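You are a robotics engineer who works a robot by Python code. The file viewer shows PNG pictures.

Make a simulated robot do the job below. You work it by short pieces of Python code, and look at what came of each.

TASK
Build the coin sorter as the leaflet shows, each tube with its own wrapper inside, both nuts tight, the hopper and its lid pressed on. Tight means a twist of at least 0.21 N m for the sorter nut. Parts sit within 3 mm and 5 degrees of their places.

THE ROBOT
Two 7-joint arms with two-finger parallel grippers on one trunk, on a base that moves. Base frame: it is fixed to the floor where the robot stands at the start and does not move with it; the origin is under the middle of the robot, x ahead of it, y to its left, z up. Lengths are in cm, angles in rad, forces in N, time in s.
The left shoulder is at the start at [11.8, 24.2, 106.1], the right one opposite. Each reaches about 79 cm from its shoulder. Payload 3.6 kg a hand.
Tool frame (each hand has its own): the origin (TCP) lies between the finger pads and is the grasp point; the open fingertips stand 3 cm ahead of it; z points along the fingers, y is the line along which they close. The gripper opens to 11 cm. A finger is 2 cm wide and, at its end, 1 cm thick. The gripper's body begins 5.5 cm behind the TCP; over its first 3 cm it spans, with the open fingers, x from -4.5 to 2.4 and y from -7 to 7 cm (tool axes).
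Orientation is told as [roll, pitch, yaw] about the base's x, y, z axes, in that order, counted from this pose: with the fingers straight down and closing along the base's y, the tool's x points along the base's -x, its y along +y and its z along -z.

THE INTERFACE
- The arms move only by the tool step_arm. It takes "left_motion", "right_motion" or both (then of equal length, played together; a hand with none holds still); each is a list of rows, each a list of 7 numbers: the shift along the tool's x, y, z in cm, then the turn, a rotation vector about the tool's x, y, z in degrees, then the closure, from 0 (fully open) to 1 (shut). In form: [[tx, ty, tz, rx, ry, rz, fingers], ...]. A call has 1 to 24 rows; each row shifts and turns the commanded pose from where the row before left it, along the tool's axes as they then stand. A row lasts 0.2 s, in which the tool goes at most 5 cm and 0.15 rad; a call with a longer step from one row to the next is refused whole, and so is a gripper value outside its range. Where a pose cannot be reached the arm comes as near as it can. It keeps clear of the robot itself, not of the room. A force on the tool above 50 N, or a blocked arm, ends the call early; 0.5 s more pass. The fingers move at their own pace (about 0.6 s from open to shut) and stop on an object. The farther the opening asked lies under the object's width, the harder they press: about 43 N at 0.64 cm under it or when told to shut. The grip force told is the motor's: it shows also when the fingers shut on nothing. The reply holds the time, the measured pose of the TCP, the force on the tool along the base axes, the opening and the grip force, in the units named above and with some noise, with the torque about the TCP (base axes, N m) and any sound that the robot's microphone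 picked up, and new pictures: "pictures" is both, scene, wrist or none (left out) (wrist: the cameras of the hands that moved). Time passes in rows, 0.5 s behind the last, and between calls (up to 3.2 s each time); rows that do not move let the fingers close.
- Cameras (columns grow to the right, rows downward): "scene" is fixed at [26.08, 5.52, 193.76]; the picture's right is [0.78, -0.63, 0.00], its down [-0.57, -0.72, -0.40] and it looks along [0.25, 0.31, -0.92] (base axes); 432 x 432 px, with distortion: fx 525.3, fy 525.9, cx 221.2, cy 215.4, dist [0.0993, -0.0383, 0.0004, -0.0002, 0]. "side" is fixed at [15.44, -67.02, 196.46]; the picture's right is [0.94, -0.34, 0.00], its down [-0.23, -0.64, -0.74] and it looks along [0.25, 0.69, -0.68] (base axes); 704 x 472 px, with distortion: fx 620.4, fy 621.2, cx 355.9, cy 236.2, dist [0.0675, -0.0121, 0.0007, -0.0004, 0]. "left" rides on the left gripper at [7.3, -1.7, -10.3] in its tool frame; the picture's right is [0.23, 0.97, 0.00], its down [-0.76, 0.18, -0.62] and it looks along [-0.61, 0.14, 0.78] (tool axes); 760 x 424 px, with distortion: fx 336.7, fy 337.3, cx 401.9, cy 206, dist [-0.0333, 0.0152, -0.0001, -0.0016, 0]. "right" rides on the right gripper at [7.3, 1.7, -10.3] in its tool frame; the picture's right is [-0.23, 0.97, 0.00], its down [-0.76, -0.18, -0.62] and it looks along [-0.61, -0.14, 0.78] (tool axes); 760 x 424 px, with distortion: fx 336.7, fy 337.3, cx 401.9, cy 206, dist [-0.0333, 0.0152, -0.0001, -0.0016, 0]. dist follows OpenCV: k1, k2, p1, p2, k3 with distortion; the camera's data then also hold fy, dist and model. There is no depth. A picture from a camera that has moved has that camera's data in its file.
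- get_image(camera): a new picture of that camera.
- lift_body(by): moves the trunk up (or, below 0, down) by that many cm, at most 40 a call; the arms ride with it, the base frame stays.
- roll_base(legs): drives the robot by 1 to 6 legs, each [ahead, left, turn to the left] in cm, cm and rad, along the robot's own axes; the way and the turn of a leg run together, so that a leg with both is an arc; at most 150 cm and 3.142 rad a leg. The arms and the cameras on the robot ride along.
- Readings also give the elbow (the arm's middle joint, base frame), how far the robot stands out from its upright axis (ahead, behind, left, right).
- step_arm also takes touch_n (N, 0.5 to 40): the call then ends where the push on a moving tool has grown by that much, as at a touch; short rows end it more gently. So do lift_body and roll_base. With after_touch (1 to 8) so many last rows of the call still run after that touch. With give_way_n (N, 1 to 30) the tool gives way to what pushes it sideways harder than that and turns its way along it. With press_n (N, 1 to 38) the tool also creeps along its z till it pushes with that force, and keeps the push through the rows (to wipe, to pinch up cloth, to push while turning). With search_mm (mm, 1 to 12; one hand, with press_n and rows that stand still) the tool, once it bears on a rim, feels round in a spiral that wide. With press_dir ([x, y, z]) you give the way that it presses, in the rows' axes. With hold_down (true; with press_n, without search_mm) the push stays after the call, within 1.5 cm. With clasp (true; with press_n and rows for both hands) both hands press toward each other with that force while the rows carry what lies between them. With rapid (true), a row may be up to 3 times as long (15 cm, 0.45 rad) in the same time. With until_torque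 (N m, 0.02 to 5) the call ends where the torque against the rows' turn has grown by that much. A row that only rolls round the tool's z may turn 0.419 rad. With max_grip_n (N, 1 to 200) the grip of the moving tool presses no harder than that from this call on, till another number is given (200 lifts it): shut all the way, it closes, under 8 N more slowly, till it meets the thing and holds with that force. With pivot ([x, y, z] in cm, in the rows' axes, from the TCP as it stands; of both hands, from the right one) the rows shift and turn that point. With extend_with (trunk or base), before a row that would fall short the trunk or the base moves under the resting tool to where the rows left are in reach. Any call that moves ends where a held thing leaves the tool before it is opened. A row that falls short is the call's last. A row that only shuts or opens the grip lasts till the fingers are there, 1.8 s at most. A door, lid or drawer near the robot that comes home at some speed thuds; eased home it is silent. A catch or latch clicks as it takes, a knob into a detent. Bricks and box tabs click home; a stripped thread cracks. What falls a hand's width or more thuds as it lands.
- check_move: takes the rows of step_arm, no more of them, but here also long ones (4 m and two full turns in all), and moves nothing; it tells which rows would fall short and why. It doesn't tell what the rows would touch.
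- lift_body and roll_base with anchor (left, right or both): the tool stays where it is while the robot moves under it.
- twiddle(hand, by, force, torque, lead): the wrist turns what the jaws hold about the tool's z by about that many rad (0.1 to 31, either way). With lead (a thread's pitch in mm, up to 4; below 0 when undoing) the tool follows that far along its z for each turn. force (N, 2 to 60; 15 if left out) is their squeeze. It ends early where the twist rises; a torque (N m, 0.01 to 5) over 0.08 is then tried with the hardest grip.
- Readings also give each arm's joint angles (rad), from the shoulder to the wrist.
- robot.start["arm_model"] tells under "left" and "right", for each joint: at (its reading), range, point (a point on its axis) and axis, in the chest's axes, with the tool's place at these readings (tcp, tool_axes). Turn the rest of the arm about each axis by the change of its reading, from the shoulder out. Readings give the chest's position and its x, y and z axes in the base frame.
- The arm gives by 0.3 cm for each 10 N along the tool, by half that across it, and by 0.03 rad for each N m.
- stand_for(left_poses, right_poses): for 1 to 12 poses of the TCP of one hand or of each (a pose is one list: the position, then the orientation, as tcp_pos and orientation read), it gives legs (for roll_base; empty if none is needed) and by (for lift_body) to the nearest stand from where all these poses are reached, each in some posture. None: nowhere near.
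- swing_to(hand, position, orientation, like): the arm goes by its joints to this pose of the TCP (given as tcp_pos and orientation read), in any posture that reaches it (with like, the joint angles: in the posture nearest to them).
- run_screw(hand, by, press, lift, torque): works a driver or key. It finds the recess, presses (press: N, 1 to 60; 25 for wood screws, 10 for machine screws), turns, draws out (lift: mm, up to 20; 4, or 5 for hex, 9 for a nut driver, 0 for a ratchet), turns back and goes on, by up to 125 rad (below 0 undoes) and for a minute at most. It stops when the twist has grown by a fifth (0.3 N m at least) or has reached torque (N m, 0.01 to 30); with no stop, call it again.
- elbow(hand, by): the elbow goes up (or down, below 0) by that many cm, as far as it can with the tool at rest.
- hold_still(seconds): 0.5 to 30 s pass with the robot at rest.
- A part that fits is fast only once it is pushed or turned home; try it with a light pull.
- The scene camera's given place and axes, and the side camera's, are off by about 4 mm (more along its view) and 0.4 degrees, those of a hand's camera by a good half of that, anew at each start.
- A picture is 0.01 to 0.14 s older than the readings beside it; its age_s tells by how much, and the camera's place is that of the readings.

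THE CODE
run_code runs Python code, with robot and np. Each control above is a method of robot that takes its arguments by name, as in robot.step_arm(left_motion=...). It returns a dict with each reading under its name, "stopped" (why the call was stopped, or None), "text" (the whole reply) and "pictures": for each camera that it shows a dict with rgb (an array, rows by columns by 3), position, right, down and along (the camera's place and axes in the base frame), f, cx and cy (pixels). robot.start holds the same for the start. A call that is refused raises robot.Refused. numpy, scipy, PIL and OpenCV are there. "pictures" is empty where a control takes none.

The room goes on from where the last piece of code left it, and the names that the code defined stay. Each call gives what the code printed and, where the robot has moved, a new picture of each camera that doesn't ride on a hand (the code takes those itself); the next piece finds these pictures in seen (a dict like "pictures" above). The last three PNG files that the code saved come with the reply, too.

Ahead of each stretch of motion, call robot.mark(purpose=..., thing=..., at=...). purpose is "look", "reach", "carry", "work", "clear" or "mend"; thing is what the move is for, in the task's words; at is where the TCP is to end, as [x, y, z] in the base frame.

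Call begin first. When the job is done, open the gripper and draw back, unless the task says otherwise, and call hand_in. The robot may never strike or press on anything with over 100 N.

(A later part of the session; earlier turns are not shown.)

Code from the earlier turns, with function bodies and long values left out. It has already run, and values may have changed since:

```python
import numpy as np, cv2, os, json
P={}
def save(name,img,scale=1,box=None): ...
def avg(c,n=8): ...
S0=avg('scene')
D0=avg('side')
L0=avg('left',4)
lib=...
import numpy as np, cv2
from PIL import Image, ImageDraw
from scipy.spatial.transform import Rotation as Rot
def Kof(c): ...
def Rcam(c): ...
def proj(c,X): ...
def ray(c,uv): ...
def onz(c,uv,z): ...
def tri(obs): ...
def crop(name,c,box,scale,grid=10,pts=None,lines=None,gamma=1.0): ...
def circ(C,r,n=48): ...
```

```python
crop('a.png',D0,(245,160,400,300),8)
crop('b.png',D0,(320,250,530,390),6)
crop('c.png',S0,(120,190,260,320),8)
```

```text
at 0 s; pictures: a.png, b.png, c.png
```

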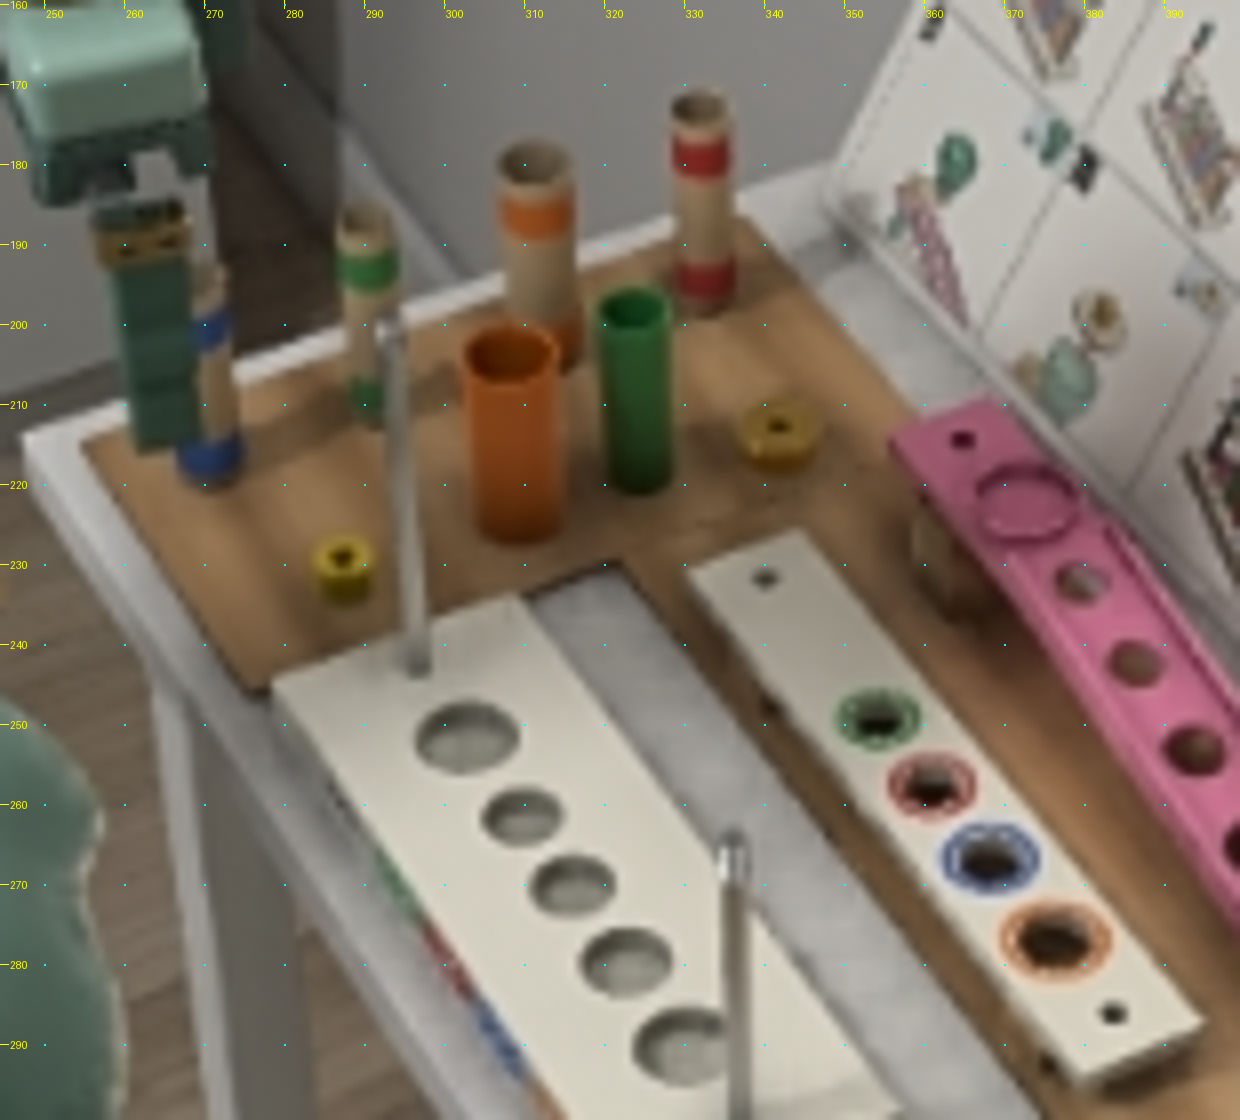

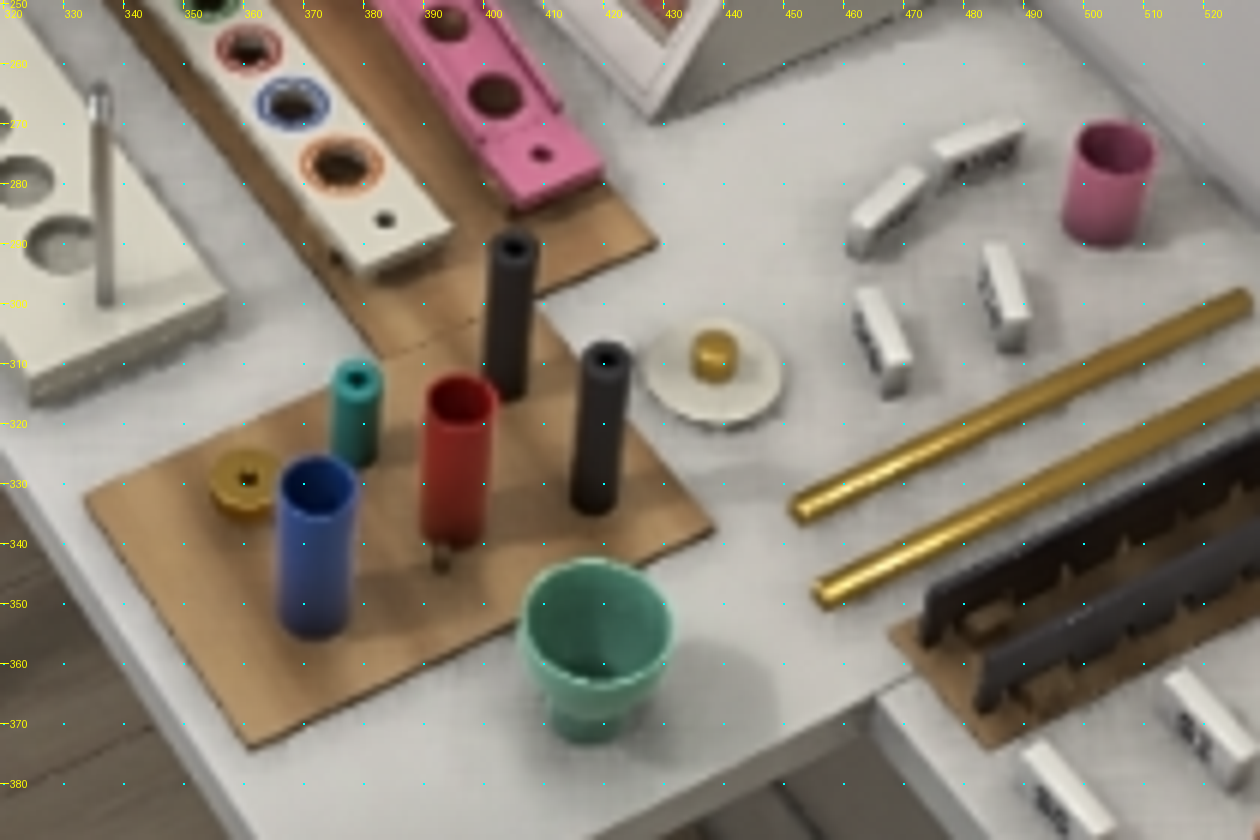

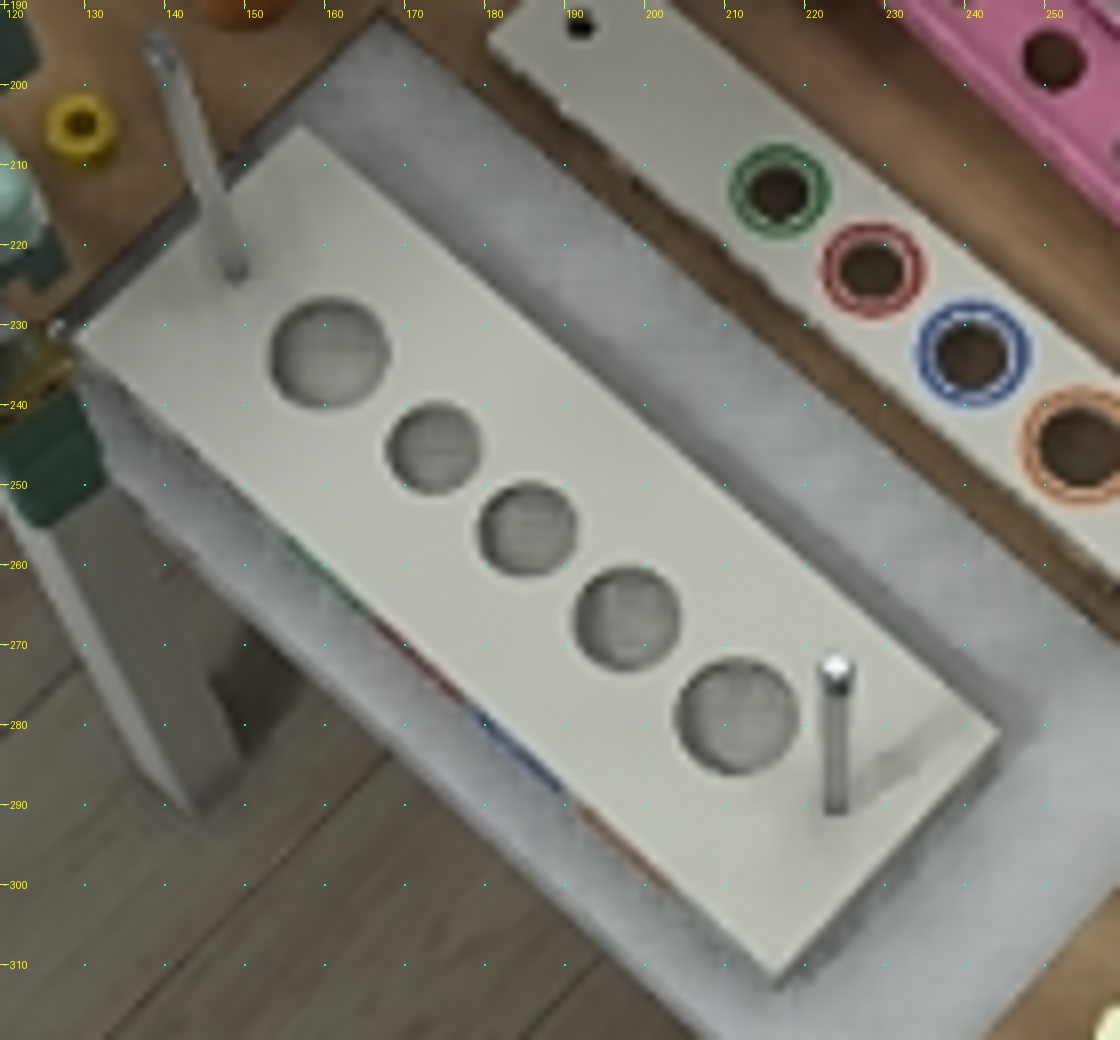

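```python
def px(x0,y0,s): return lambda X,Y:(X/s+x0-0.5,Y/s+y0-0.5)
sA=px(100,100,8); sB=px(200,180,6); sC=px(120,190,8); dA=px(245,160,8); dB=px(320,250,6); lA=px(0,30,2.5)
OBS={
'w_red':dict(S=sA(466,151),D=dA(700,108)),
'w_orange':dict(S=sA(302,295),D=dA(535,164)),
'w_green':dict(S=sA(133,447),D=dA(366,221)),
't_green':dict(S=sA(495,470),D=dA(634,308),L=lA(1193,535)),
't_orange':dict(S=sA(375,583),D=dA(511,353),L=lA(1215,463)),
'nut1':dict(S=sA(666,504),D=dA(779,426),L=lA(1131,519)),
'yellow':dict(S=sA(241,844),D=dA(343,557),L=lA(1217,266)),
'g_L':dict(S=sA(741,745),D=dA(765,578),L=lA(1012,460)),
'g_green':dict(S=sA(939,911),D=dA(879,718),L=lA(866,452)),
'g_red':dict(S=sA(1033,989),D=dA(932,784),L=lA(799,448)),
'g_blue':dict(S=sA(1133,1073),D=dA(990,858),L=lA(727,444)),
'g_orange':dict(S=sB(331,394),D=dA(1056,941),L=lA(650,439)),
'g_R':dict(S=sB(405,457),D=dA(1113,1014)),
'r_L':dict(S=sA(919,521),D=dA(963,439)),
'r_ring':dict(S=sA(1026,600),D=dA(1028,502)),
'r_R':dict(S=sB(539,312),D=dB(541,153)),
'rodL_top':dict(S=sA(319,758),D=dA(390,320),L=lA(1105,484)),
'rodL_bot':dict(S=sA(396,992),D=dA(418,668),L=lA(1074,256)),
'rodR_top':dict(S=sC(836,664),D=dA(733,840)),
'rodR_bot':dict(S=sC(836,803),D=dB(105,300)),
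'p_pink':dict(S=sA(489,1073),D=dA(467,737),L=lA(992,248)),
'p_green':dict(S=sC(434,449),D=dA(522,816),L=lA(899,243)),
'p_red':dict(S=sC(528,529),D=dA(573,885),L=lA(819,238)),
'p_blue':dict(S=sC(628,619),D=dA(626,962),L=lA(734,233)),
'p_orange':dict(S=sC(737,716),D=dA(688,1046)),
'b_FL':dict(S=sC(301,124),D=dA(514,594)),
'b_NL':dict(S=sC(70,340),D=dA(273,682),L=lA(1131,161)),
'b_FR':dict(S=sC(1001,732),D=dB(228,293)),
'b_NR':dict(S=sC(776,977),D=dB(30,376),L=lA(485,118)),
'black1':dict(S=sB(618,545),D=dB(514,247)),
'black2':dict(S=sB(770,671),D=dB(607,359)),
'teal':dict(S=sB(476,720),D=dB(357,379),L=lA(341,347)),
't_red':dict(S=sB(629,765),D=dB(461,398),L=lA(196,405)),
't_blue':dict(S=sB(521,936),D=dB(317,485),L=lA(74,265)),
'nut2':dict(S=sB(381,846),D=dB(248,478),L=lA(331,220)),
'hopper':dict(S=sB(841,983),D=dB(597,623)),
'knob':dict(S=sB(801,514),D=dB(714,346)),
'lid':dict(S=sB(796,526),D=dB(713,372)),
't_pink':dict(S=sB(1149,143),D=dB(1115,146)),
'matR_NR':dict(S=sB(492,1175),D=dB(251,748),L=lA(52,65)),
'matR_NL':dict(S=sB(199,907),D=dB(84,497),L=lA(386,88)),
'matR_FR':dict(S=sB(864,728),D=dB(715,527)),
'matM_FR':dict(S=sB(680,368),D=dB(658,241)),
'matL_NL':dict(D=dA(80,445),L=lA(1490,168)),
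'tab_NL':dict(D=dA(22,437),L=lA(1542,135)),
}
CAM=dict(S=S0,D=D0,L=L0)
from scipy.optimize import least_squares
def adj(c,p):
    q=dict(c); R=Rot.from_rotvec(p[3:6]).as_matrix()
    q['position']=c['position']+p[:3]
    M=Rcam(c)@R.T
    q['right'],q['down'],q['along']=M
    return q
names=list(OBS)
X0=np.array([tri([(CAM[k],uv) for k,uv in OBS[n].items()])[0] for n in names])
def res(p):
    cams={k:adj(CAM[k],p[6*i:6*i+6]) for i,k in enumerate('SDL')}
    X=p[18:].reshape(-1,3); r=[]
    for i,n in enumerate(names):
        for k,uv in OBS[n].items(): r+=list((proj(cams[k],X[i])[0]-uv)/0.4)
    for i,s in enumerate([1,1,0.6]):
        r+=list(p[6*i:6*i+3]/(0.3*s))+list(p[6*i+3:6*i+6]/(0.005*s))
    return np.array(r)
sol=least_squares(res,np.r_[np.zeros(18),X0.ravel()],loss='soft_l1')
p=sol.x; print(np.round(p[:18].reshape(3,6),4), np.sqrt(np.mean(sol.fun**2)))
W={n:p[18:].reshape(-1,3)[i] for i,n in enumerate(names)}
for i,n in enumerate(names): print(n,np.round(W[n],2),np.round(X0[i],2))
pS,pD,pL=p[:6],p[6:12],p[12:18]
```

```text
[[ 1.241e-01  7.490e-02 -8.084e-01  4.000e-04  3.600e-03  4.100e-03]
 [-2.287e-01 -1.432e-01  1.024e-01 -3.100e-03  3.800e-03 -2.400e-03]
 [ 2.440e-02  2.050e-02  7.140e-02  3.000e-04 -2.000e-03  1.200e-03]] 0.4561853343908458
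w_red [57.58 69.29 89.22] [57.73 68.75 90.59]
w_orange [51.09 68.32 89.12] [51.31 67.88 90.37]
w_green [44.53 67.12 89.23] [44.82 66.77 90.36]
t_green [52.32 60.88 87.79] [52.66 61.13 87.98]
t_orange [47.6  60.1  87.83] [47.89 60.27 88.05]
nut1 [57.17 59.95 81.92] [57.49 60.11 82.11]
yellow [40.83 58.73 81.73] [41.   58.65 82.35]
g_L [53.94 51.98 82.45] [54.17 52.06 82.76]
g_green [55.2  44.2  82.43] [55.43 44.28 82.75]
g_red [55.77 40.65 82.42] [55.99 40.72 82.76]
g_blue [56.36 36.87 82.43] [56.58 36.94 82.76]
g_orange [57.01 32.82 82.37] [57.23 32.9  82.68]
g_R [57.54 29.26 82.4 ] [57.64 28.89 83.9 ]
r_L [61.58 53.18 85.46] [61.66 52.66 86.95]
r_ring [62.35 49.14 85.68] [62.43 48.64 87.17]
r_R [65.16 30.47 82.51] [65.16 30.04 84.12]
rodL_top [41.73 51.93 97.75] [41.99 52.07 97.69]
rodL_bot [41.61 51.94 82.31] [41.76 51.9  82.87]
rodR_top [45.36 29.3  94.31] [45.56 29.05 95.44]
rodR_bot [45.24 29.13 82.4 ] [45.46 28.84 83.71]
p_pink [42.17 48.24 82.2 ] [42.35 48.26 82.74]
p_green [42.82 44.08 82.28] [42.99 44.11 82.76]
p_red [43.43 40.54 82.25] [43.61 40.6  82.71]
p_blue [44.04 36.78 82.22] [44.21 36.85 82.66]
p_orange [44.71 32.75 82.18] [44.95 32.45 83.48]
b_FL [45.76 54.62 82.03] [46.03 54.25 83.3 ]
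b_NL [36.84 53.11 82.21] [36.99 53.02 82.89]
b_FR [50.06 27.91 82.21] [50.24 27.6  83.6 ]
b_NR [41.16 26.52 82.21] [41.32 26.61 82.62]
black1 [59.43 20.96 88.63] [59.48 20.63 90.08]
black2 [60.45 14.52 88.65] [60.47 14.22 90.14]
teal [52.48 19.85 84.82] [52.69 19.94 85.12]
t_red [54.73 15.14 87.87] [54.95 15.22 88.19]
t_blue [48.15 13.15 87.98] [48.35 13.24 88.28]
nut2 [47.63 18.92 81.95] [47.82 19.02 82.28]
hopper [56.1   5.62 85.51] [56.17  5.38 87.01]
knob [67.55 18.67 82.03] [67.49 18.31 83.72]
lid [67.66 18.64 80.44] [67.6  18.27 82.15]
t_pink [86.74 20.98 84.49] [86.38 20.49 86.43]
matR_NR [43.81  8.31 80.35] [43.95  8.41 80.69]
matR_NL [41.66 21.54 80.24] [41.82 21.64 80.64]
matR_FR [64.37 11.62 80.29] [64.34 11.31 81.99]
matM_FR [68.59 25.91 80.41] [68.54 25.48 82.12]
matL_NL [34.02 69.88 79.87] [33.84 68.74 81.57]
tab_NL [32.22 71.75 79.25] [32.06 70.3  81.24]
at 0 s; pictures: none, as the robot has not moved
```

```python
lib2=r'''
R0=np.diag([-1.,1.,-1.])
def R_of(o): return Rot.from_euler('xyz',o).as_matrix()@R0
def o_of(R): return Rot.from_matrix(R@R0.T).as_euler('xyz')
AM=robot.start['arm_model']
def rodr(a,t):
    K=np.array([[0,-a[2],a[1]],[a[2],0,-a[0]],[-a[1],a[0],0]]); return np.eye(3)+np.sin(t)*K+(1-np.cos(t))*K@K
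ARM={h:dict(at=np.array(m['at']),rng=np.array(m['range']),pt=np.array(m['point']),ax=np.array(m['axis'])/np.linalg.norm(m['axis'],axis=1)[:,None],tcp=np.array(m['tcp']),R=Rot.from_matrix(np.array(m['tool_axes']).T).as_matrix()) for h,m in AM.items()}
def fk(h,q,chest):
    m=ARM[h]; R=chest[1].copy(); t=chest[0].copy(); P=[];A=[]
    for i in range(7):
        P.append(R@m['pt'][i]+t); A.append(R@m['ax'][i])
        Ri=rodr(m['ax'][i],q[i]-m['at'][i]); t=t+R@(m['pt'][i]-Ri@m['pt'][i]); R=R@Ri
    return R@m['tcp']+t,R@m['R'],np.array(P),np.array(A)
def ik(h,p,R,q0,chest,it=60,bias=0.05):
    m=ARM[h]; q=np.array(q0,float); lo,hi=m['rng'].T
    for k in range(it):
        pp,RR,P,A=fk(h,q,chest)
        e=np.r_[(p-pp)/30,Rot.from_matrix(R@RR.T).as_rotvec()]
        J=np.r_[np.cross(A,pp-P).T/30,A.T]
        free=np.ones(7,bool)
        for _ in range(3):
            Jf=J*free; Ji=Jf.T@np.linalg.inv(Jf@Jf.T+1e-4*np.eye(6))
            s=(2*q-lo-hi)/(hi-lo)
            dq=Ji@e+((np.eye(7)-Ji@Jf)@(-bias*s**5*free) if k<it-8 else 0)
            bad=((q+dq>hi)&(q>=hi-1e-6))|((q+dq<lo)&(q<=lo+1e-6))
            if not bad.any(): break
            free&=~bad
        n=np.abs(dq).max()
        if n>0.3: dq*=0.3/n
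        q=np.clip(q+dq,lo,hi)
    pp,RR,P,A=fk(h,q,chest)
    return q,np.linalg.norm(p-pp),np.linalg.norm(Rot.from_matrix(R@RR.T).as_rotvec()),P
def chest_of(r): return np.array(r['chest position'],float),Rot.from_matrix(np.array(r['chest axes']).T).as_matrix()
def Rz(a): return Rot.from_rotvec([0,0,a]).as_matrix()
def Ry(a): return Rot.from_rotvec([0,a,0]).as_matrix()
def Rx(a): return Rot.from_rotvec([a,0,0]).as_matrix()
'''
open('lib2.py','w').write(lib2); exec(lib2)
ch=chest_of(robot.start)
for h in ['left','right']:
    p_,R_,P_,A_=fk(h,robot.start[h+'_joint angles'],ch); print(p_,o_of(R_)); print(np.round(P_,1))
C0=np.array([43.43,40.54,0]); TH=0.158
def T2B(u,v,z): return C0+Rz(TH)@np.array([u,v,z],float)
def B2T(p): return Rz(-TH)@(np.array(p,float)-C0)
def OR(yaw,tilt=0): # yaw relative to table in deg; tilt>0: fingers point away from camera side
    return Rz(TH+np.radians(yaw))@Ry(-np.radians(tilt))@R0
def pose(u,v,z,yaw,tilt=0): return list(T2B(u,v,z))+list(o_of(OR(yaw,tilt)))
for n in W: print(n,np.round(B2T(W[n]),2))
Lp=[pose(0,0,100,-90),pose(0,-8,91,-90),pose(18.5,26.2,91,0),pose(-1.3,26.2,91,0),pose(0,11.5,92,-90),pose(0.3,18.4,83.5,0),pose(16.6,17,84,0)]
Rp=[pose(39.7,-26.1,85,0,35),pose(0,7.8,85,90,35),pose(0,0,100,90),pose(0.4,-27.8,89,0),pose(20.4,-25.4,84,0),pose(7,-36.5,86,0),pose(0,11.5,108,90),pose(19.9,-1.8,86,90)]
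print(robot.stand_for(left_poses=Lp,right_poses=Rp))
```

```text
[ 32.53100137  46.64941356 107.28587515] [ 0.00266596 -0.00263213 -0.00145293]
[[ 11.7  17.4 106.1]
 [ 11.7  24.2 106.2]
 [  8.5  30.9 111.8]
 [  3.6  47.3 125.6]
 [ 13.   48.6 127.1]
 [ 32.5  46.6 126.3]
 [ 32.5  46.6 120.8]]
[ 56.19258339 -35.53885069 106.1279944 ] [ 0.00037201 -0.00039079 -0.00155994]
[[ 11.7 -17.4 106.1]
 [ 11.7 -24.2 106.1]
 [ 17.  -31.5 108.7]
 [ 31.3 -46.8 115.5]
 [ 40.1 -44.9 119.1]
 [ 56.2 -35.6 125.1]
 [ 56.2 -35.5 119.6]]
w_red [18.49 26.17 89.22]
w_orange [11.94 26.23 89.12]
w_green [ 5.27 26.07 89.23]
t_green [11.98 18.69 87.79]
t_orange [ 7.2  18.66 87.83]
nut1 [16.63 17.01 81.92]
yellow [ 0.3  18.38 81.73]
g_L [12.17  9.64 82.45]
g_green [12.2   1.76 82.43]
g_red [12.2  -1.83 82.42]
g_blue [12.19 -5.66 82.43]
g_orange [12.2  -9.76 82.37]
g_R [ 12.16 -13.36  82.4 ]
r_L [19.91  9.62 85.46]
r_ring [20.03  5.51 85.68]
r_R [ 19.87 -13.37  82.51]
rodL_top [ 0.12 11.51 97.75]
rodL_bot [-0.   11.54 82.31]
rodR_top [  0.14 -11.4   94.31]
rodR_bot [-1.000e-02 -1.155e+01  8.240e+01]
p_pink [-3.00e-02  7.80e+00  8.22e+01]
p_green [-4.000e-02  3.590e+00  8.228e+01]
p_red [-0.   -0.   82.25]
p_blue [ 1.000e-02 -3.810e+00  8.222e+01]
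p_orange [ 4.000e-02 -7.900e+00  8.218e+01]
b_FL [ 4.52 13.53 82.03]
b_NL [-4.53 13.45 82.21]
b_FR [  4.56 -13.51  82.21]
b_NR [ -4.44 -13.49  82.21]
black1 [ 12.72 -21.85  88.63]
black2 [ 12.71 -28.37  88.65]
teal [  5.69 -21.86  84.82]
t_red [  7.16 -26.86  87.87]
t_blue [  0.35 -27.79  87.98]
nut2 [  0.75 -22.01  81.95]
hopper [  7.01 -36.48  85.51]
knob [ 20.38 -25.39  82.03]
lid [ 20.48 -25.44  80.44]
t_pink [ 39.7  -26.13  84.49]
matR_NR [ -4.7  -31.89  80.35]
matR_NL [ -4.74 -18.49  80.24]
matR_FR [ 16.13 -31.85  80.29]
matM_FR [ 22.54 -18.41  80.41]
matL_NL [-4.68 30.45 79.87]
tab_NL [-6.16 32.59 79.25]
{'stopped': None, 'text': 'legs: [[0.0, 37.5, 0.0], [0.0, 0.0, 0.262]]\nby: -10.0', 'legs': [[0.0, 37.5, 0.0], [0.0, 0.0, 0.262]], 'by': -10.0, 'pictures': {}}
at 0 s; pictures: scene, side
```

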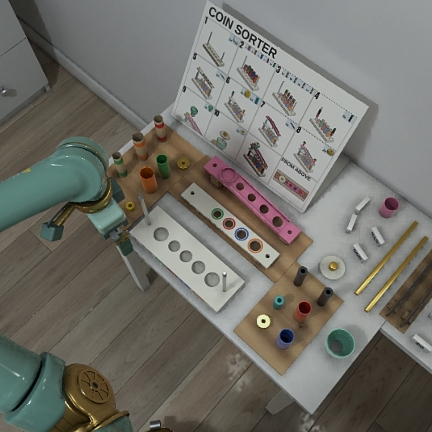

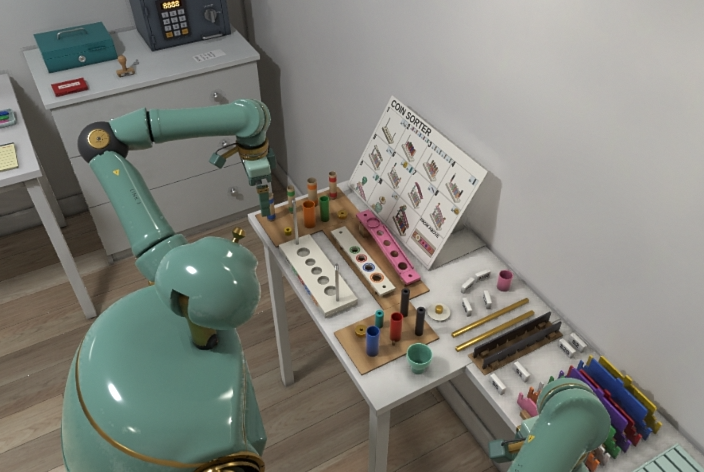

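```python
S0a=adj(S0,pS); D0a=adj(D0,pD); L0a=adj(L0,pL)
f1=px(165,0,6); f2=px(340,90,7)
LF=[tri([(S0a,f1(*a)),(D0a,f2(*b))]) for a,b in [((253,0),(364,37)),((1226,640),(1035,568)),((826,1283),(622,1262)),((36,692),(58,655))]]
for X,e in LF: print(np.round(X,1),np.round(B2T(X),1),e)
TL,TR,BR,BL=[x[0] for x in LF]
def rect(c,TL,TR,BL,w,h):
    a,b=np.meshgrid(np.linspace(0,1,w),np.linspace(0,1,h))
    X=TL+a[...,None]*(TR-TL)+b[...,None]*(BL-TL)
    uv=proj(c,X.reshape(-1,3)).reshape(h,w,2).astype(np.float32)
    return cv2.remap(np.asarray(c['rgb'],np.float32),uv[...,0],uv[...,1],cv2.INTER_LANCZOS4)
im=rect(S0a,TL,TR,BL,1500,1200)
im=im+1.2*(im-cv2.GaussianBlur(im,(0,0),8))
save('a.png',np.clip(im*1.3,0,255))
def tool_lines(p,R,side=1):
    Ls=[]
    def box(x,y,z):
        c=np.array([[a,b,d] for a in x for b in y for d in z])
        for i in range(8):
            for j in range(i+1,8):
                if bin(i^j).count('1')==1: Ls.append(p+c[[i,j]]@R.T)
    box((-4.5,2.4),(-7,7),(-8.5,-5.5)); box((-1,1),(5.5,6.5),(-5.5,3)); box((-1,1),(-6.5,-5.5),(-5.5,3))
    Ls.append(p+np.array([[0,0,0],[0,0,-19]])@R.T); Ls.append(p+np.array([[7.3,-1.7*side,-10.3],[0,0,0]])@R.T)
    return Ls
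pl=np.array(robot.start['left_tcp_pos']); Rl=R_of(robot.start['left_orientation'])
crop('b.png',S0,(20,120,160,270),8,lines=[proj(S0a,l) for l in tool_lines(pl,Rl)])
crop('c.png',D0,(190,90,310,230),8,lines=[proj(D0a,l) for l in tool_lines(pl,Rl)])
```

```text
[ 78.3  76.5 106.2] [ 40.1  30.  106.2] [array([-0.1,  0.1]), array([ 0., -0.])]
[ 86.   35.2 106.6] [ 41.2 -12.  106.6] [array([-0.,  0.]), array([ 0., -0.])]
[71.5 32.6 80.1] [ 26.4 -12.3  80.1] [array([ 0.2, -0.1]), array([-0.2,  0.1])]
[63.4 73.1 81.1] [24.8 29.  81.1] [array([ 0.7, -0.5]), array([-0.7,  0.2])]
at 0 s; pictures: a.png, b.png, c.png
```

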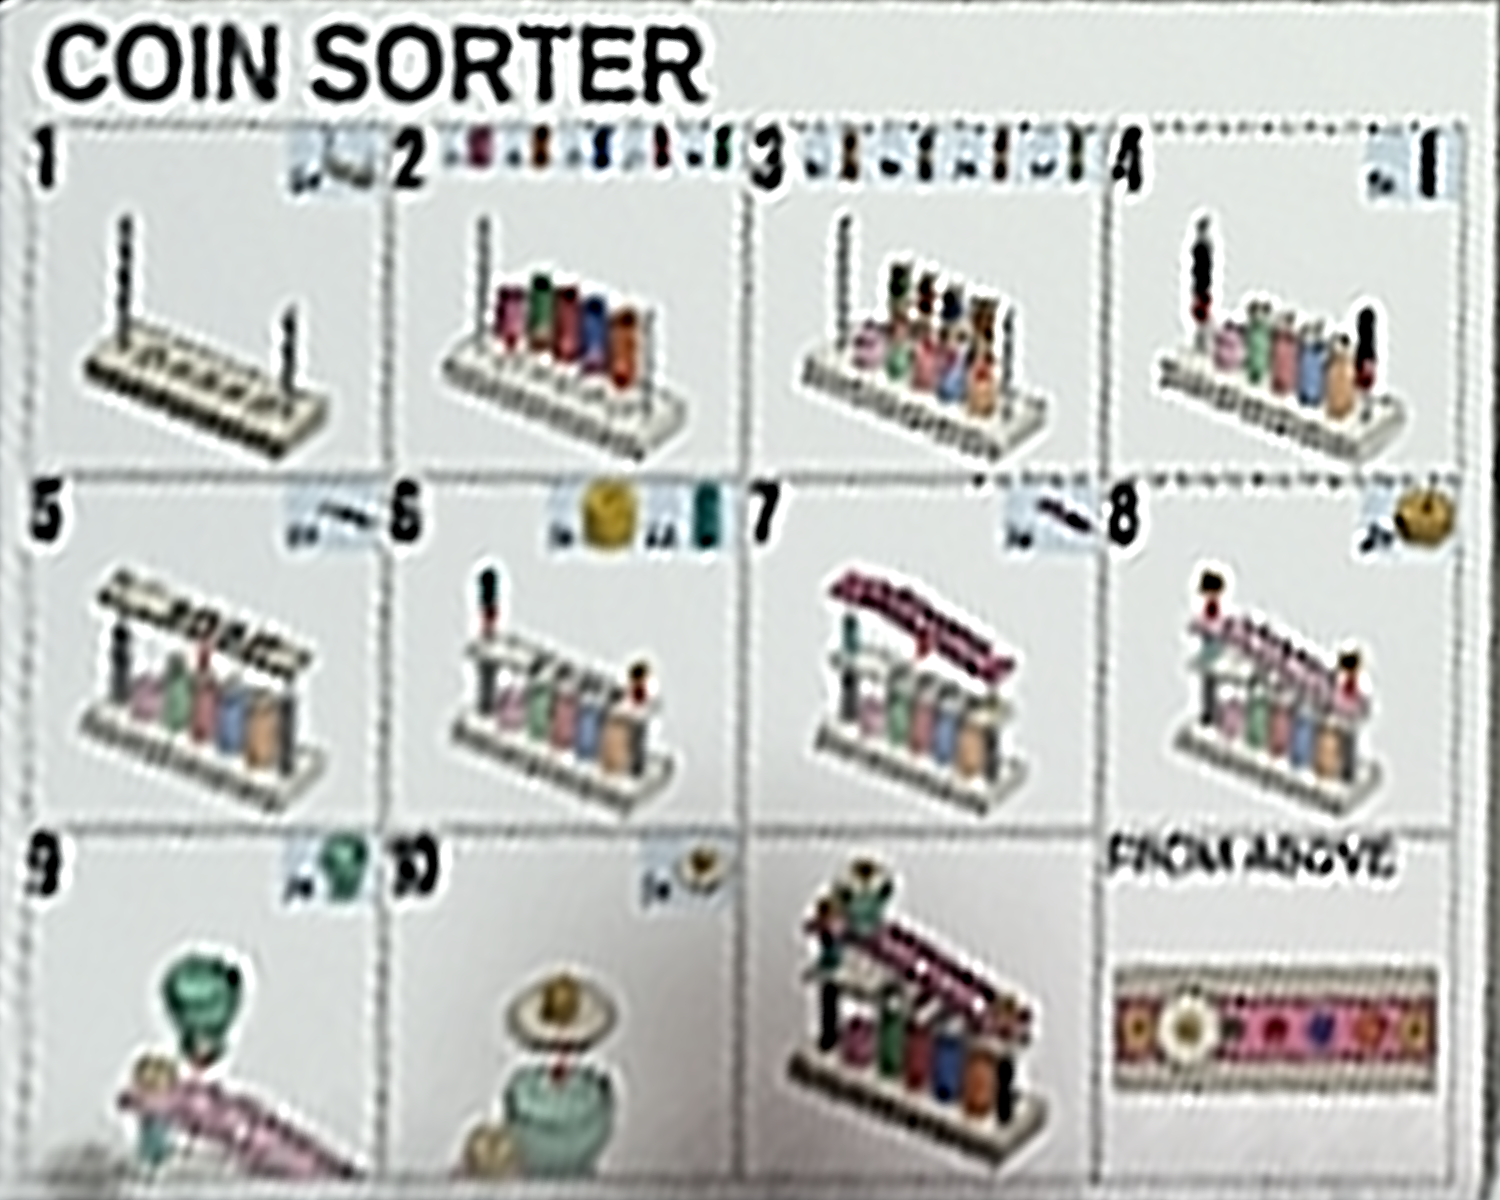

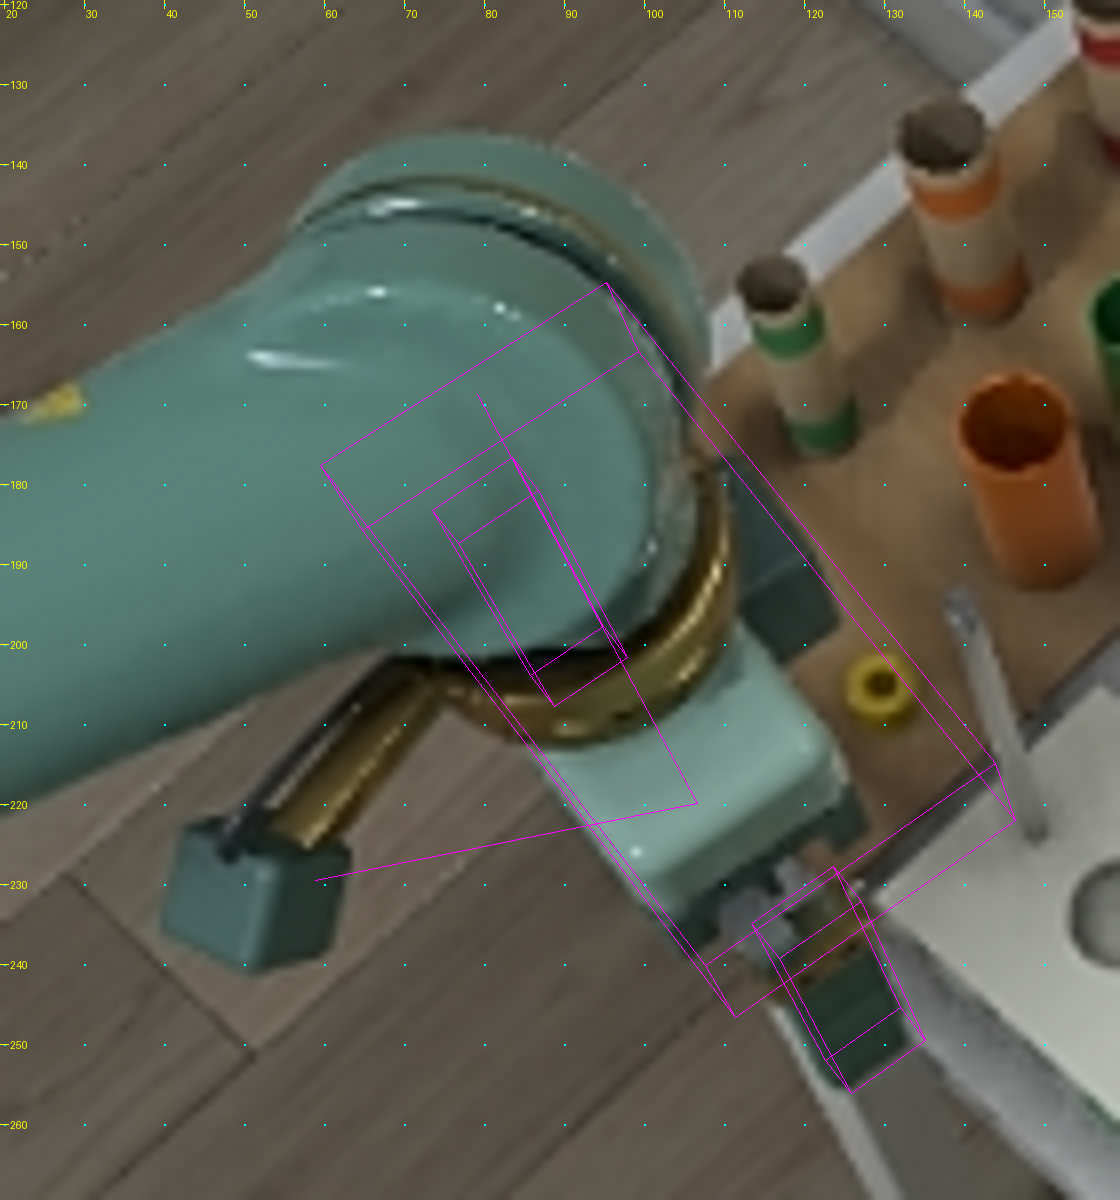

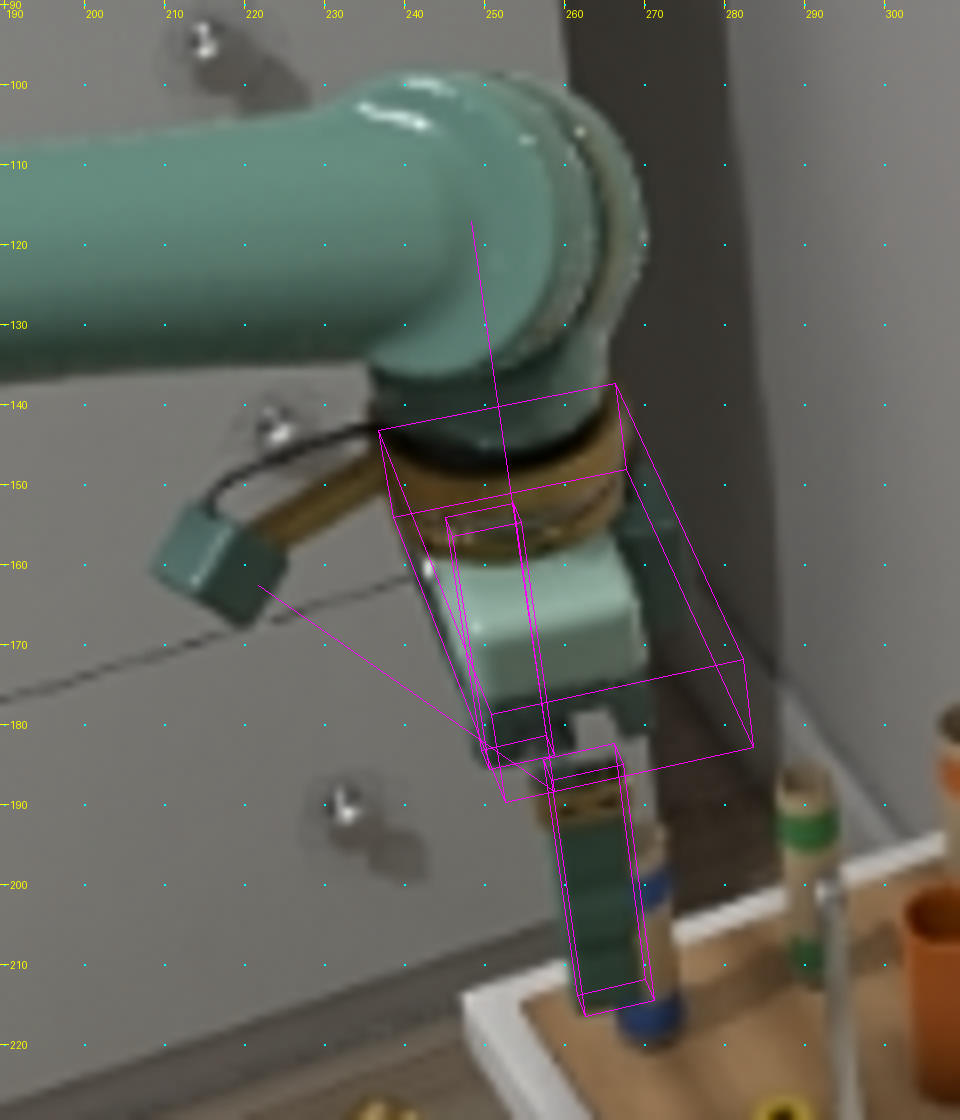

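```python
def chest_at(u,v,dz=0):
    b=T2B(u,v,0); return b+Rz(TH)@np.array([10.0,0,106.4+dz]),Rz(TH)@Ry(np.radians(16))
RP=[(39.7,-26.1,95,20,30),(39.7,-26.1,85,20,30),(20,-20,100,50,30),(0,7.8,92,90,30),(0,7.8,85,90,30),(7,-27,100,60,0),(7,-27,89,60,0),(0,0,100,90,0),(0,0,89,90,0),(0.3,-28,89,90,0),(12.7,-22,90,90,0),(0,11.5,109,90,0),(0,11.5,92,90,0),(12.2,-1.8,84,90,0),(19.9,-1.8,86,90,0),(0,0,102,90,0),(0.7,-22,84,90,0),(0,-11.5,97,90,0),(0,-11.5,97,180,0),(7,-36.5,87,90,0),(20.4,-25.4,84,90,0),(0,7.4,107,90,0)]
LP=[(12,18.7,100,0,0),(12,18.7,89,0,0),(0,3.6,100,-90,0),(0,3.6,89,-90,0),(7,18.7,89,-90,0),(0,-7.9,100,-90,0),(0,-7.9,89,-90,0),(18.5,26.2,91,-90,0),(-1.3,26.2,91,-90,0),(0,-7.9,103,-90,0),(0.3,18.4,84,-90,0),(0,-11.5,95,-90,0),(16.6,17,84,-90,0),(0,11.5,100,0,0),(0,11.5,100,-90,0),(0,11.5,100,-150,0)]
def run(h,PP,chest,q=None,verbose=False):
    q=np.array(robot.start[h+'_joint angles']) if q is None else np.array(q); out=[]
    p0,R0_,_,_=fk(h,q,chest); lo,hi=ARM[h]['rng'].T
    for (u,v,z,yw,tl) in PP:
        p1=T2B(u,v,z); R1=OR(yw,tl); rv=Rot.from_matrix(R1@R0_.T).as_rotvec()
        for s in np.linspace(0,1,6)[1:]:
            q,ep,er,P_=ik(h,p0+(p1-p0)*s,Rot.from_rotvec(rv*s).as_matrix()@R0_,q,chest,it=16)
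        p0,R0_=p1,R1
        out.append((ep,er,np.minimum(q-lo,hi-q).min()))
        if verbose: print((u,v,z,yw,tl),np.round(q,2),round(ep,2),round(er,3),np.round(B2T(P_[3]),0))
    return np.array(out)
for su in [-46,-42,-38]:
  for sv in [-8,-2]:
    c=chest_at(su,sv)
    a=run('right',RP,c); b=run('left',LP,c)
    print(su,sv,'R bad',[i for i in range(len(a)) if a[i,0]>0.1],np.round(np.sort(a[:,2])[:5],2),'L bad',[i for i in range(len(b)) if b[i,0]>0.1],np.round(np.sort(b[:,2])[:5],2))
c=chest_at(-42,-4)
run('right',RP,c,verbose=True); run('left',LP,c,verbose=True);
```

```text
-46 -8 R bad [0, 1, 2, 3, 4, 5, 6, 7, 8, 9, 10, 11, 12, 13, 14] [0. 0. 0. 0. 0.] L bad [5, 6, 9, 11] [0. 0. 0. 0. 0.]
-46 -2 R bad [0, 1, 2, 3, 4, 5, 6, 7, 8, 9, 10, 11, 12, 13, 14, 15, 16, 17, 18, 19, 20, 21] [0. 0. 0. 0. 0.] L bad [2, 3, 5, 6, 9, 11, 12] [0. 0. 0. 0. 0.]
-42 -8 R bad [0, 1, 2, 3, 4, 5, 6, 7, 8, 9, 10, 11, 12, 13, 14, 15, 16, 17, 18, 19, 20, 21] [0. 0. 0. 0. 0.] L bad [5, 6, 9, 11] [0. 0. 0. 0. 0.]
-42 -2 R bad [0, 1, 2, 3, 4, 5, 6, 7, 8, 9, 10, 11, 12, 13, 14, 15, 16, 17, 18, 19, 20, 21] [0. 0. 0. 0. 0.] L bad [2, 3, 5, 6, 9, 11] [0. 0. 0. 0. 0.]
-38 -8 R bad [11] [0.   0.   0.08 0.1  0.11] L bad [5, 6, 9, 11] [0. 0. 0. 0. 0.]
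-38 -2 R bad [] [0.09 0.09 0.12 0.17 0.19] L bad [2, 3, 5, 6, 9, 11] [0. 0. 0. 0. 0.]
(39.7, -26.1, 95, 20, 30) [ 1.92  0.08 -1.33  0.13 -2.04  1.39  2.42] 1.05 0.005 [  1. -28. 109.]
(39.7, -26.1, 85, 20, 30) [ 1.77  0.04 -1.52  0.03 -1.74  1.19  2.4 ] 1.21 0.007 [  1. -26. 103.]
(20, -20, 100, 50, 30) [ 2.09 -0.   -1.96  0.03 -1.47  2.04  1.64] 10.59 0.222 [  0. -25. 112.]
(0, 7.8, 92, 90, 30) [ 1.94 -0.4  -1.64  0.03 -1.62  2.1   1.38] 19.72 0.3 [ -3. -13. 108.]
(0, 7.8, 85, 90, 30) [ 1.73 -0.4  -1.75  0.03 -1.41  1.9   1.29] 18.23 0.341 [ -3. -13. 102.]
(7, -27, 100, 60, 0) [ 2.1  -0.4  -1.7   0.03 -2.86  2.86  1.16] 22.04 0.34 [ -3. -13. 112.]
(7, -27, 89, 60, 0) [ 1.86 -0.4  -1.49  0.03 -2.86  2.54  1.47] 21.61 0.415 [ -3. -13. 106.]
(0, 0, 100, 90, 0) [ 2.16 -0.4  -1.24  0.03 -2.86  2.86  0.81] 17.92 0.274 [ -4. -13. 115.]
(0, 0, 89, 90, 0) [ 1.96 -0.4  -1.64  0.03 -2.26  2.53  1.08] 19.05 0.341 [ -3. -13. 109.]
(0.3, -28, 89, 90, 0) [ 1.86 -0.4  -2.57  0.03 -1.87  2.67  0.83] 25.54 0.479 [ -2. -15. 104.]
(12.7, -22, 90, 90, 0) [ 1.91 -0.4  -2.57  0.03 -1.61  2.37  1.07] 15.74 0.313 [ -2. -15. 105.]
(0, 11.5, 109, 90, 0) [ 2.4  -0.4  -2.57  0.03 -1.29  2.86  0.91] 19.08 0.304 [ -5. -15. 118.]
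(0, 11.5, 92, 90, 0) [ 2.04 -0.4  -2.57  0.03 -1.46  2.86  0.81] 21.68 0.472 [ -2. -15. 109.]
(12.2, -1.8, 84, 90, 0) [ 1.91 -0.4  -2.57  0.03 -1.75  2.86  0.72] 9.71 0.472 [ -2. -15. 105.]
(19.9, -1.8, 86, 90, 0) [ 1.97 -0.4  -2.57  0.03 -1.77  2.86  0.71] 9.71 0.415 [ -2. -15. 107.]
(0, 0, 102, 90, 0) [ 2.23 -0.4  -2.57  0.03 -1.51  2.86  0.8 ] 17.77 0.257 [ -3. -15. 114.]
(0.7, -22, 84, 90, 0) [ 1.81 -0.4  -2.57  0.03 -1.98  2.86  0.68] 20.12 0.563 [ -2. -15. 102.]
(0, -11.5, 97, 90, 0) [ 2.09 -0.4  -2.57  0.03 -1.72  2.86  0.72] 19.31 0.3 [ -2. -15. 110.]
(0, -11.5, 97, 180, 0) [ 2.09 -0.4  -2.57  0.03 -1.72  2.86 -0.85] 19.31 0.3 [ -2. -15. 110.]
(7, -36.5, 87, 90, 0) [ 1.86 -0.4  -2.57  0.03 -2.18  2.86  0.62] 26.67 0.591 [ -2. -15. 104.]
(20.4, -25.4, 84, 90, 0) [ 1.89 -0.4  -2.57  0.03 -2.09  2.86  0.63] 15.86 0.529 [ -2. -15. 105.]
(0, 7.4, 107, 90, 0) [ 2.35 -0.4  -2.57  0.03 -1.36  2.86  0.87] 18.12 0.273 [ -4. -15. 117.]
(12, 18.7, 100, 0, 0) [-0.47  2.53  0.81  1.69  2.68 -1.59  1.22] 0.0 0.0 [-10.  36. 124.]
(12, 18.7, 89, 0, 0) [-0.78  2.44  0.94  1.79  2.32 -1.46  1.32] 0.0 0.0 [ -7.  39. 117.]
(0, 3.6, 100, -90, 0) [-0.88  2.57  1.56  2.04  2.52 -1.87  0.56] 2.62 0.106 [ -5.  35. 117.]
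(0, 3.6, 89, -90, 0) [-1.15  2.57  1.5   2.17  2.22 -1.78  0.57] 1.66 0.035 [ -3.  35. 110.]
(7, 18.7, 89, -90, 0) [-0.85  2.29  1.1   2.01  2.25 -1.59 -0.04] 0.0 0.0 [ -9.  42. 114.]
(0, -7.9, 100, -90, 0) [-0.88  2.57  1.51  1.91  2.27 -1.7   0.65] 15.73 0.457 [ -5.  35. 117.]
(0, -7.9, 89, -90, 0) [-1.15  2.57  1.57  2.04  2.04 -1.68  0.71] 13.7 0.392 [ -3.  35. 110.]
(18.5, 26.2, 91, -90, 0) [-1.01  2.36  1.25  1.43  2.35 -1.79 -0.41] 0.0 0.0 [ -7.  40. 112.]
(-1.3, 26.2, 91, -90, 0) [-0.53  1.93  0.86  2.31  2.3  -1.71 -0.06] 0.0 0.0 [-19.  49. 114.]
(0, -7.9, 103, -90, 0) [-0.54  2.57  1.3   1.89  2.39 -1.44  0.43] 15.67 0.518 [ -9.  35. 124.]
(0.3, 18.4, 84, -90, 0) [-1.04  2.17  1.17  2.27  2.03 -1.59  0.18] 0.0 0.0 [-11.  44. 110.]
(0, -11.5, 95, -90, 0) [-0.8   2.57  1.33  1.95  2.12 -1.44  0.61] 19.37 0.539 [ -5.  35. 118.]
(16.6, 17, 84, -90, 0) [-1.11  2.5   1.21  1.55  2.19 -1.57 -0.24] 0.0 0.0 [ -4.  37. 110.]
(0, 11.5, 100, 0, 0) [-0.38  2.51  0.99  2.14  2.64 -1.51  1.63] 0.0 0.0 [-13.  37. 126.]
(0, 11.5, 100, -90, 0) [-0.66  2.41  1.32  2.14  2.62 -1.79  0.32] 0.0 0.0 [ -9.  39. 120.]
(0, 11.5, 100, -150, 0) [-0.69  2.41  1.35  2.14  2.62 -1.82 -0.71] 0.0 0.0 [ -9.  39. 120.]
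at 0 s; pictures: none, as the robot has not moved
```

```python
print('dresser foot',onz(S0a,(48,90),0), onz(D0a,(120,255),0),'table2 leg',onz(D0a,(92,318),0),'legs',B2T(onz(D0a,(287,385),0)), B2T(onz(S0a,(145,290),0)),B2T(onz(S0a,(270,411),0)))
print('dresser top',onz(D0a,(258,60),85),onz(D0a,(45,107),85),'table2',onz(D0a,(48,165),75),onz(D0a,(8,75),75))
rng=np.random.default_rng(0)
def sols(h,p,R,c,n=40):
    lo,hi=ARM[h]['rng'].T; out=[]
    for i in range(n):
        q,ep,er,P_=ik(h,p,R,lo+(hi-lo)*rng.uniform(0.1,0.9,7),c,it=70,bias=0.15)
        if ep<0.05 and er<0.01 and not any(np.abs(q-o[0]).max()<0.4 for o in out): out.append((q,np.minimum(q-lo,hi-q).min(),B2T(P_[3])))
    return sorted(out,key=lambda o:-o[1])
c=chest_at(-38,-3)
for o in sols('left',T2B(8,22,104),OR(-45),c): print(np.round(o[0],2),round(o[1],2),np.round(o[2]))
run('right',RP,c,verbose=True);
```

```text
dresser foot [ 55.46301485 165.55617733   0.        ] [-15.6953525  157.58963787   0.        ] table2 leg [-29.06717085 123.87763729   0.        ] legs [-3.28132805 25.81509413  0.        ] [-3.21300902 25.46219474  0.        ] [ -3.7010598  -36.31414857   0.        ]
dresser top [ 55.32495815 151.26017763  85.        ] [-19.35383594 142.00231178  85.        ] table2 [-21.85466288 122.82639937  75.        ] [-35.37593904 190.20967844  75.        ]
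[ 2.35  0.95 -1.61  1.96 -1.97  2.25  2.6 ] 0.4 [ -8.  45. 116.]
[-0.21  2.37  0.76  1.97 -1.41  1.69  2.67] 0.2 [-13.  42. 126.]
[-0.35  2.29  0.96  1.97  2.74 -1.84  0.7 ] 0.13 [-12.  43. 123.]
[ 2.45  0.95 -1.74  1.96  2.76 -2.15  0.99] 0.1 [ -9.  45. 117.]
(39.7, -26.1, 95, 20, 30) [ 1.85  0.43 -1.31  0.83 -2.2   1.47  2.76] 0.0 0.0 [  3. -38. 107.]
(39.7, -26.1, 85, 20, 30) [ 1.67  0.43 -1.31  0.85 -2.19  1.27  2.83] 0.0 0.0 [  3. -38. 101.]
(20, -20, 100, 50, 30) [ 1.83  0.83 -1.21  1.82 -2.06  1.67  2.76] 0.0 0.0 [ -3. -48. 107.]
(0, 7.8, 92, 90, 30) [ 1.63  0.15 -1.3   2.03 -2.29  1.64  2.91] 0.0 0.0 [  5. -29. 100.]
(0, 7.8, 85, 90, 30) [ 1.42  0.16 -1.34  2.03 -2.49  1.64  2.83] 0.0 0.0 [  3. -29.  93.]
(7, -27, 100, 60, 0) [ 2.06  0.96 -1.37  2.07 -2.13  2.32  2.4 ] 0.0 0.0 [ -7. -51. 111.]
(7, -27, 89, 60, 0) [ 1.84  1.01 -1.49  2.17 -2.19  2.01  2.59] 0.0 0.0 [ -7. -52. 106.]
(0, 0, 100, 90, 0) [ 2.1   0.13 -1.37  1.89 -1.98  2.1   2.66] 0.0 0.0 [  4. -28. 114.]
(0, 0, 89, 90, 0) [ 1.9   0.13 -1.54  1.98 -2.13  1.93  2.8 ] 0.0 0.0 [  5. -28. 108.]
(0.3, -28, 89, 90, 0) [ 1.97  1.16 -1.62  2.43 -2.11  1.92  2.22] 0.0 0.0 [-11. -55. 108.]
(12.7, -22, 90, 90, 0) [ 1.99  0.77 -1.65  1.92 -2.07  1.89  2.1 ] 0.0 0.0 [ -2. -47. 109.]
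(0, 11.5, 109, 90, 0) [ 2.42 -0.24 -1.41  1.28 -1.78  2.14  2.44] 0.0 0.0 [ -1. -17. 122.]
(0, 11.5, 92, 90, 0) [ 2.07 -0.23 -1.59  1.55 -1.92  1.82  2.77] 0.0 0.0 [  3. -17. 112.]
(12.2, -1.8, 84, 90, 0) [ 1.92  0.17 -1.75  1.6  -2.02  1.68  2.48] 0.0 0.0 [  5. -29. 108.]
(19.9, -1.8, 86, 90, 0) [ 1.95  0.07 -1.76  1.22 -1.94  1.72  2.17] 0.0 0.0 [  5. -26. 108.]
(0, 0, 102, 90, 0) [ 2.26  0.14 -1.46  1.86 -1.78  1.97  2.67] 0.0 0.0 [  2. -29. 119.]
(0.7, -22, 84, 90, 0) [ 1.92  0.91 -1.76  2.39 -2.18  1.74  2.51] 0.0 0.0 [ -5. -50. 107.]
(0, -11.5, 97, 90, 0) [ 2.11  0.53 -1.46  2.21 -1.9   1.99  2.63] 0.0 0.0 [  1. -40. 114.]
(0, -11.5, 97, 180, 0) [ 2.24  0.53 -1.59  2.21 -1.77  1.83  1.09] 0.0 0.0 [  0. -40. 117.]
(7, -36.5, 87, 90, 0) [ 2.03  1.27 -1.77  2.12 -2.12  1.84  1.84] 0.0 0.0 [-14. -56. 107.]
(20.4, -25.4, 84, 90, 0) [ 1.9   0.7  -1.73  1.57 -2.07  1.73  1.9 ] 0.0 0.0 [ -0. -45. 107.]
(0, 7.4, 107, 90, 0) [ 2.34 -0.1  -1.4   1.51 -1.8   2.1   2.54] 0.0 0.0 [  1. -21. 121.]
at 0 s; pictures: none, as the robot has not moved
```

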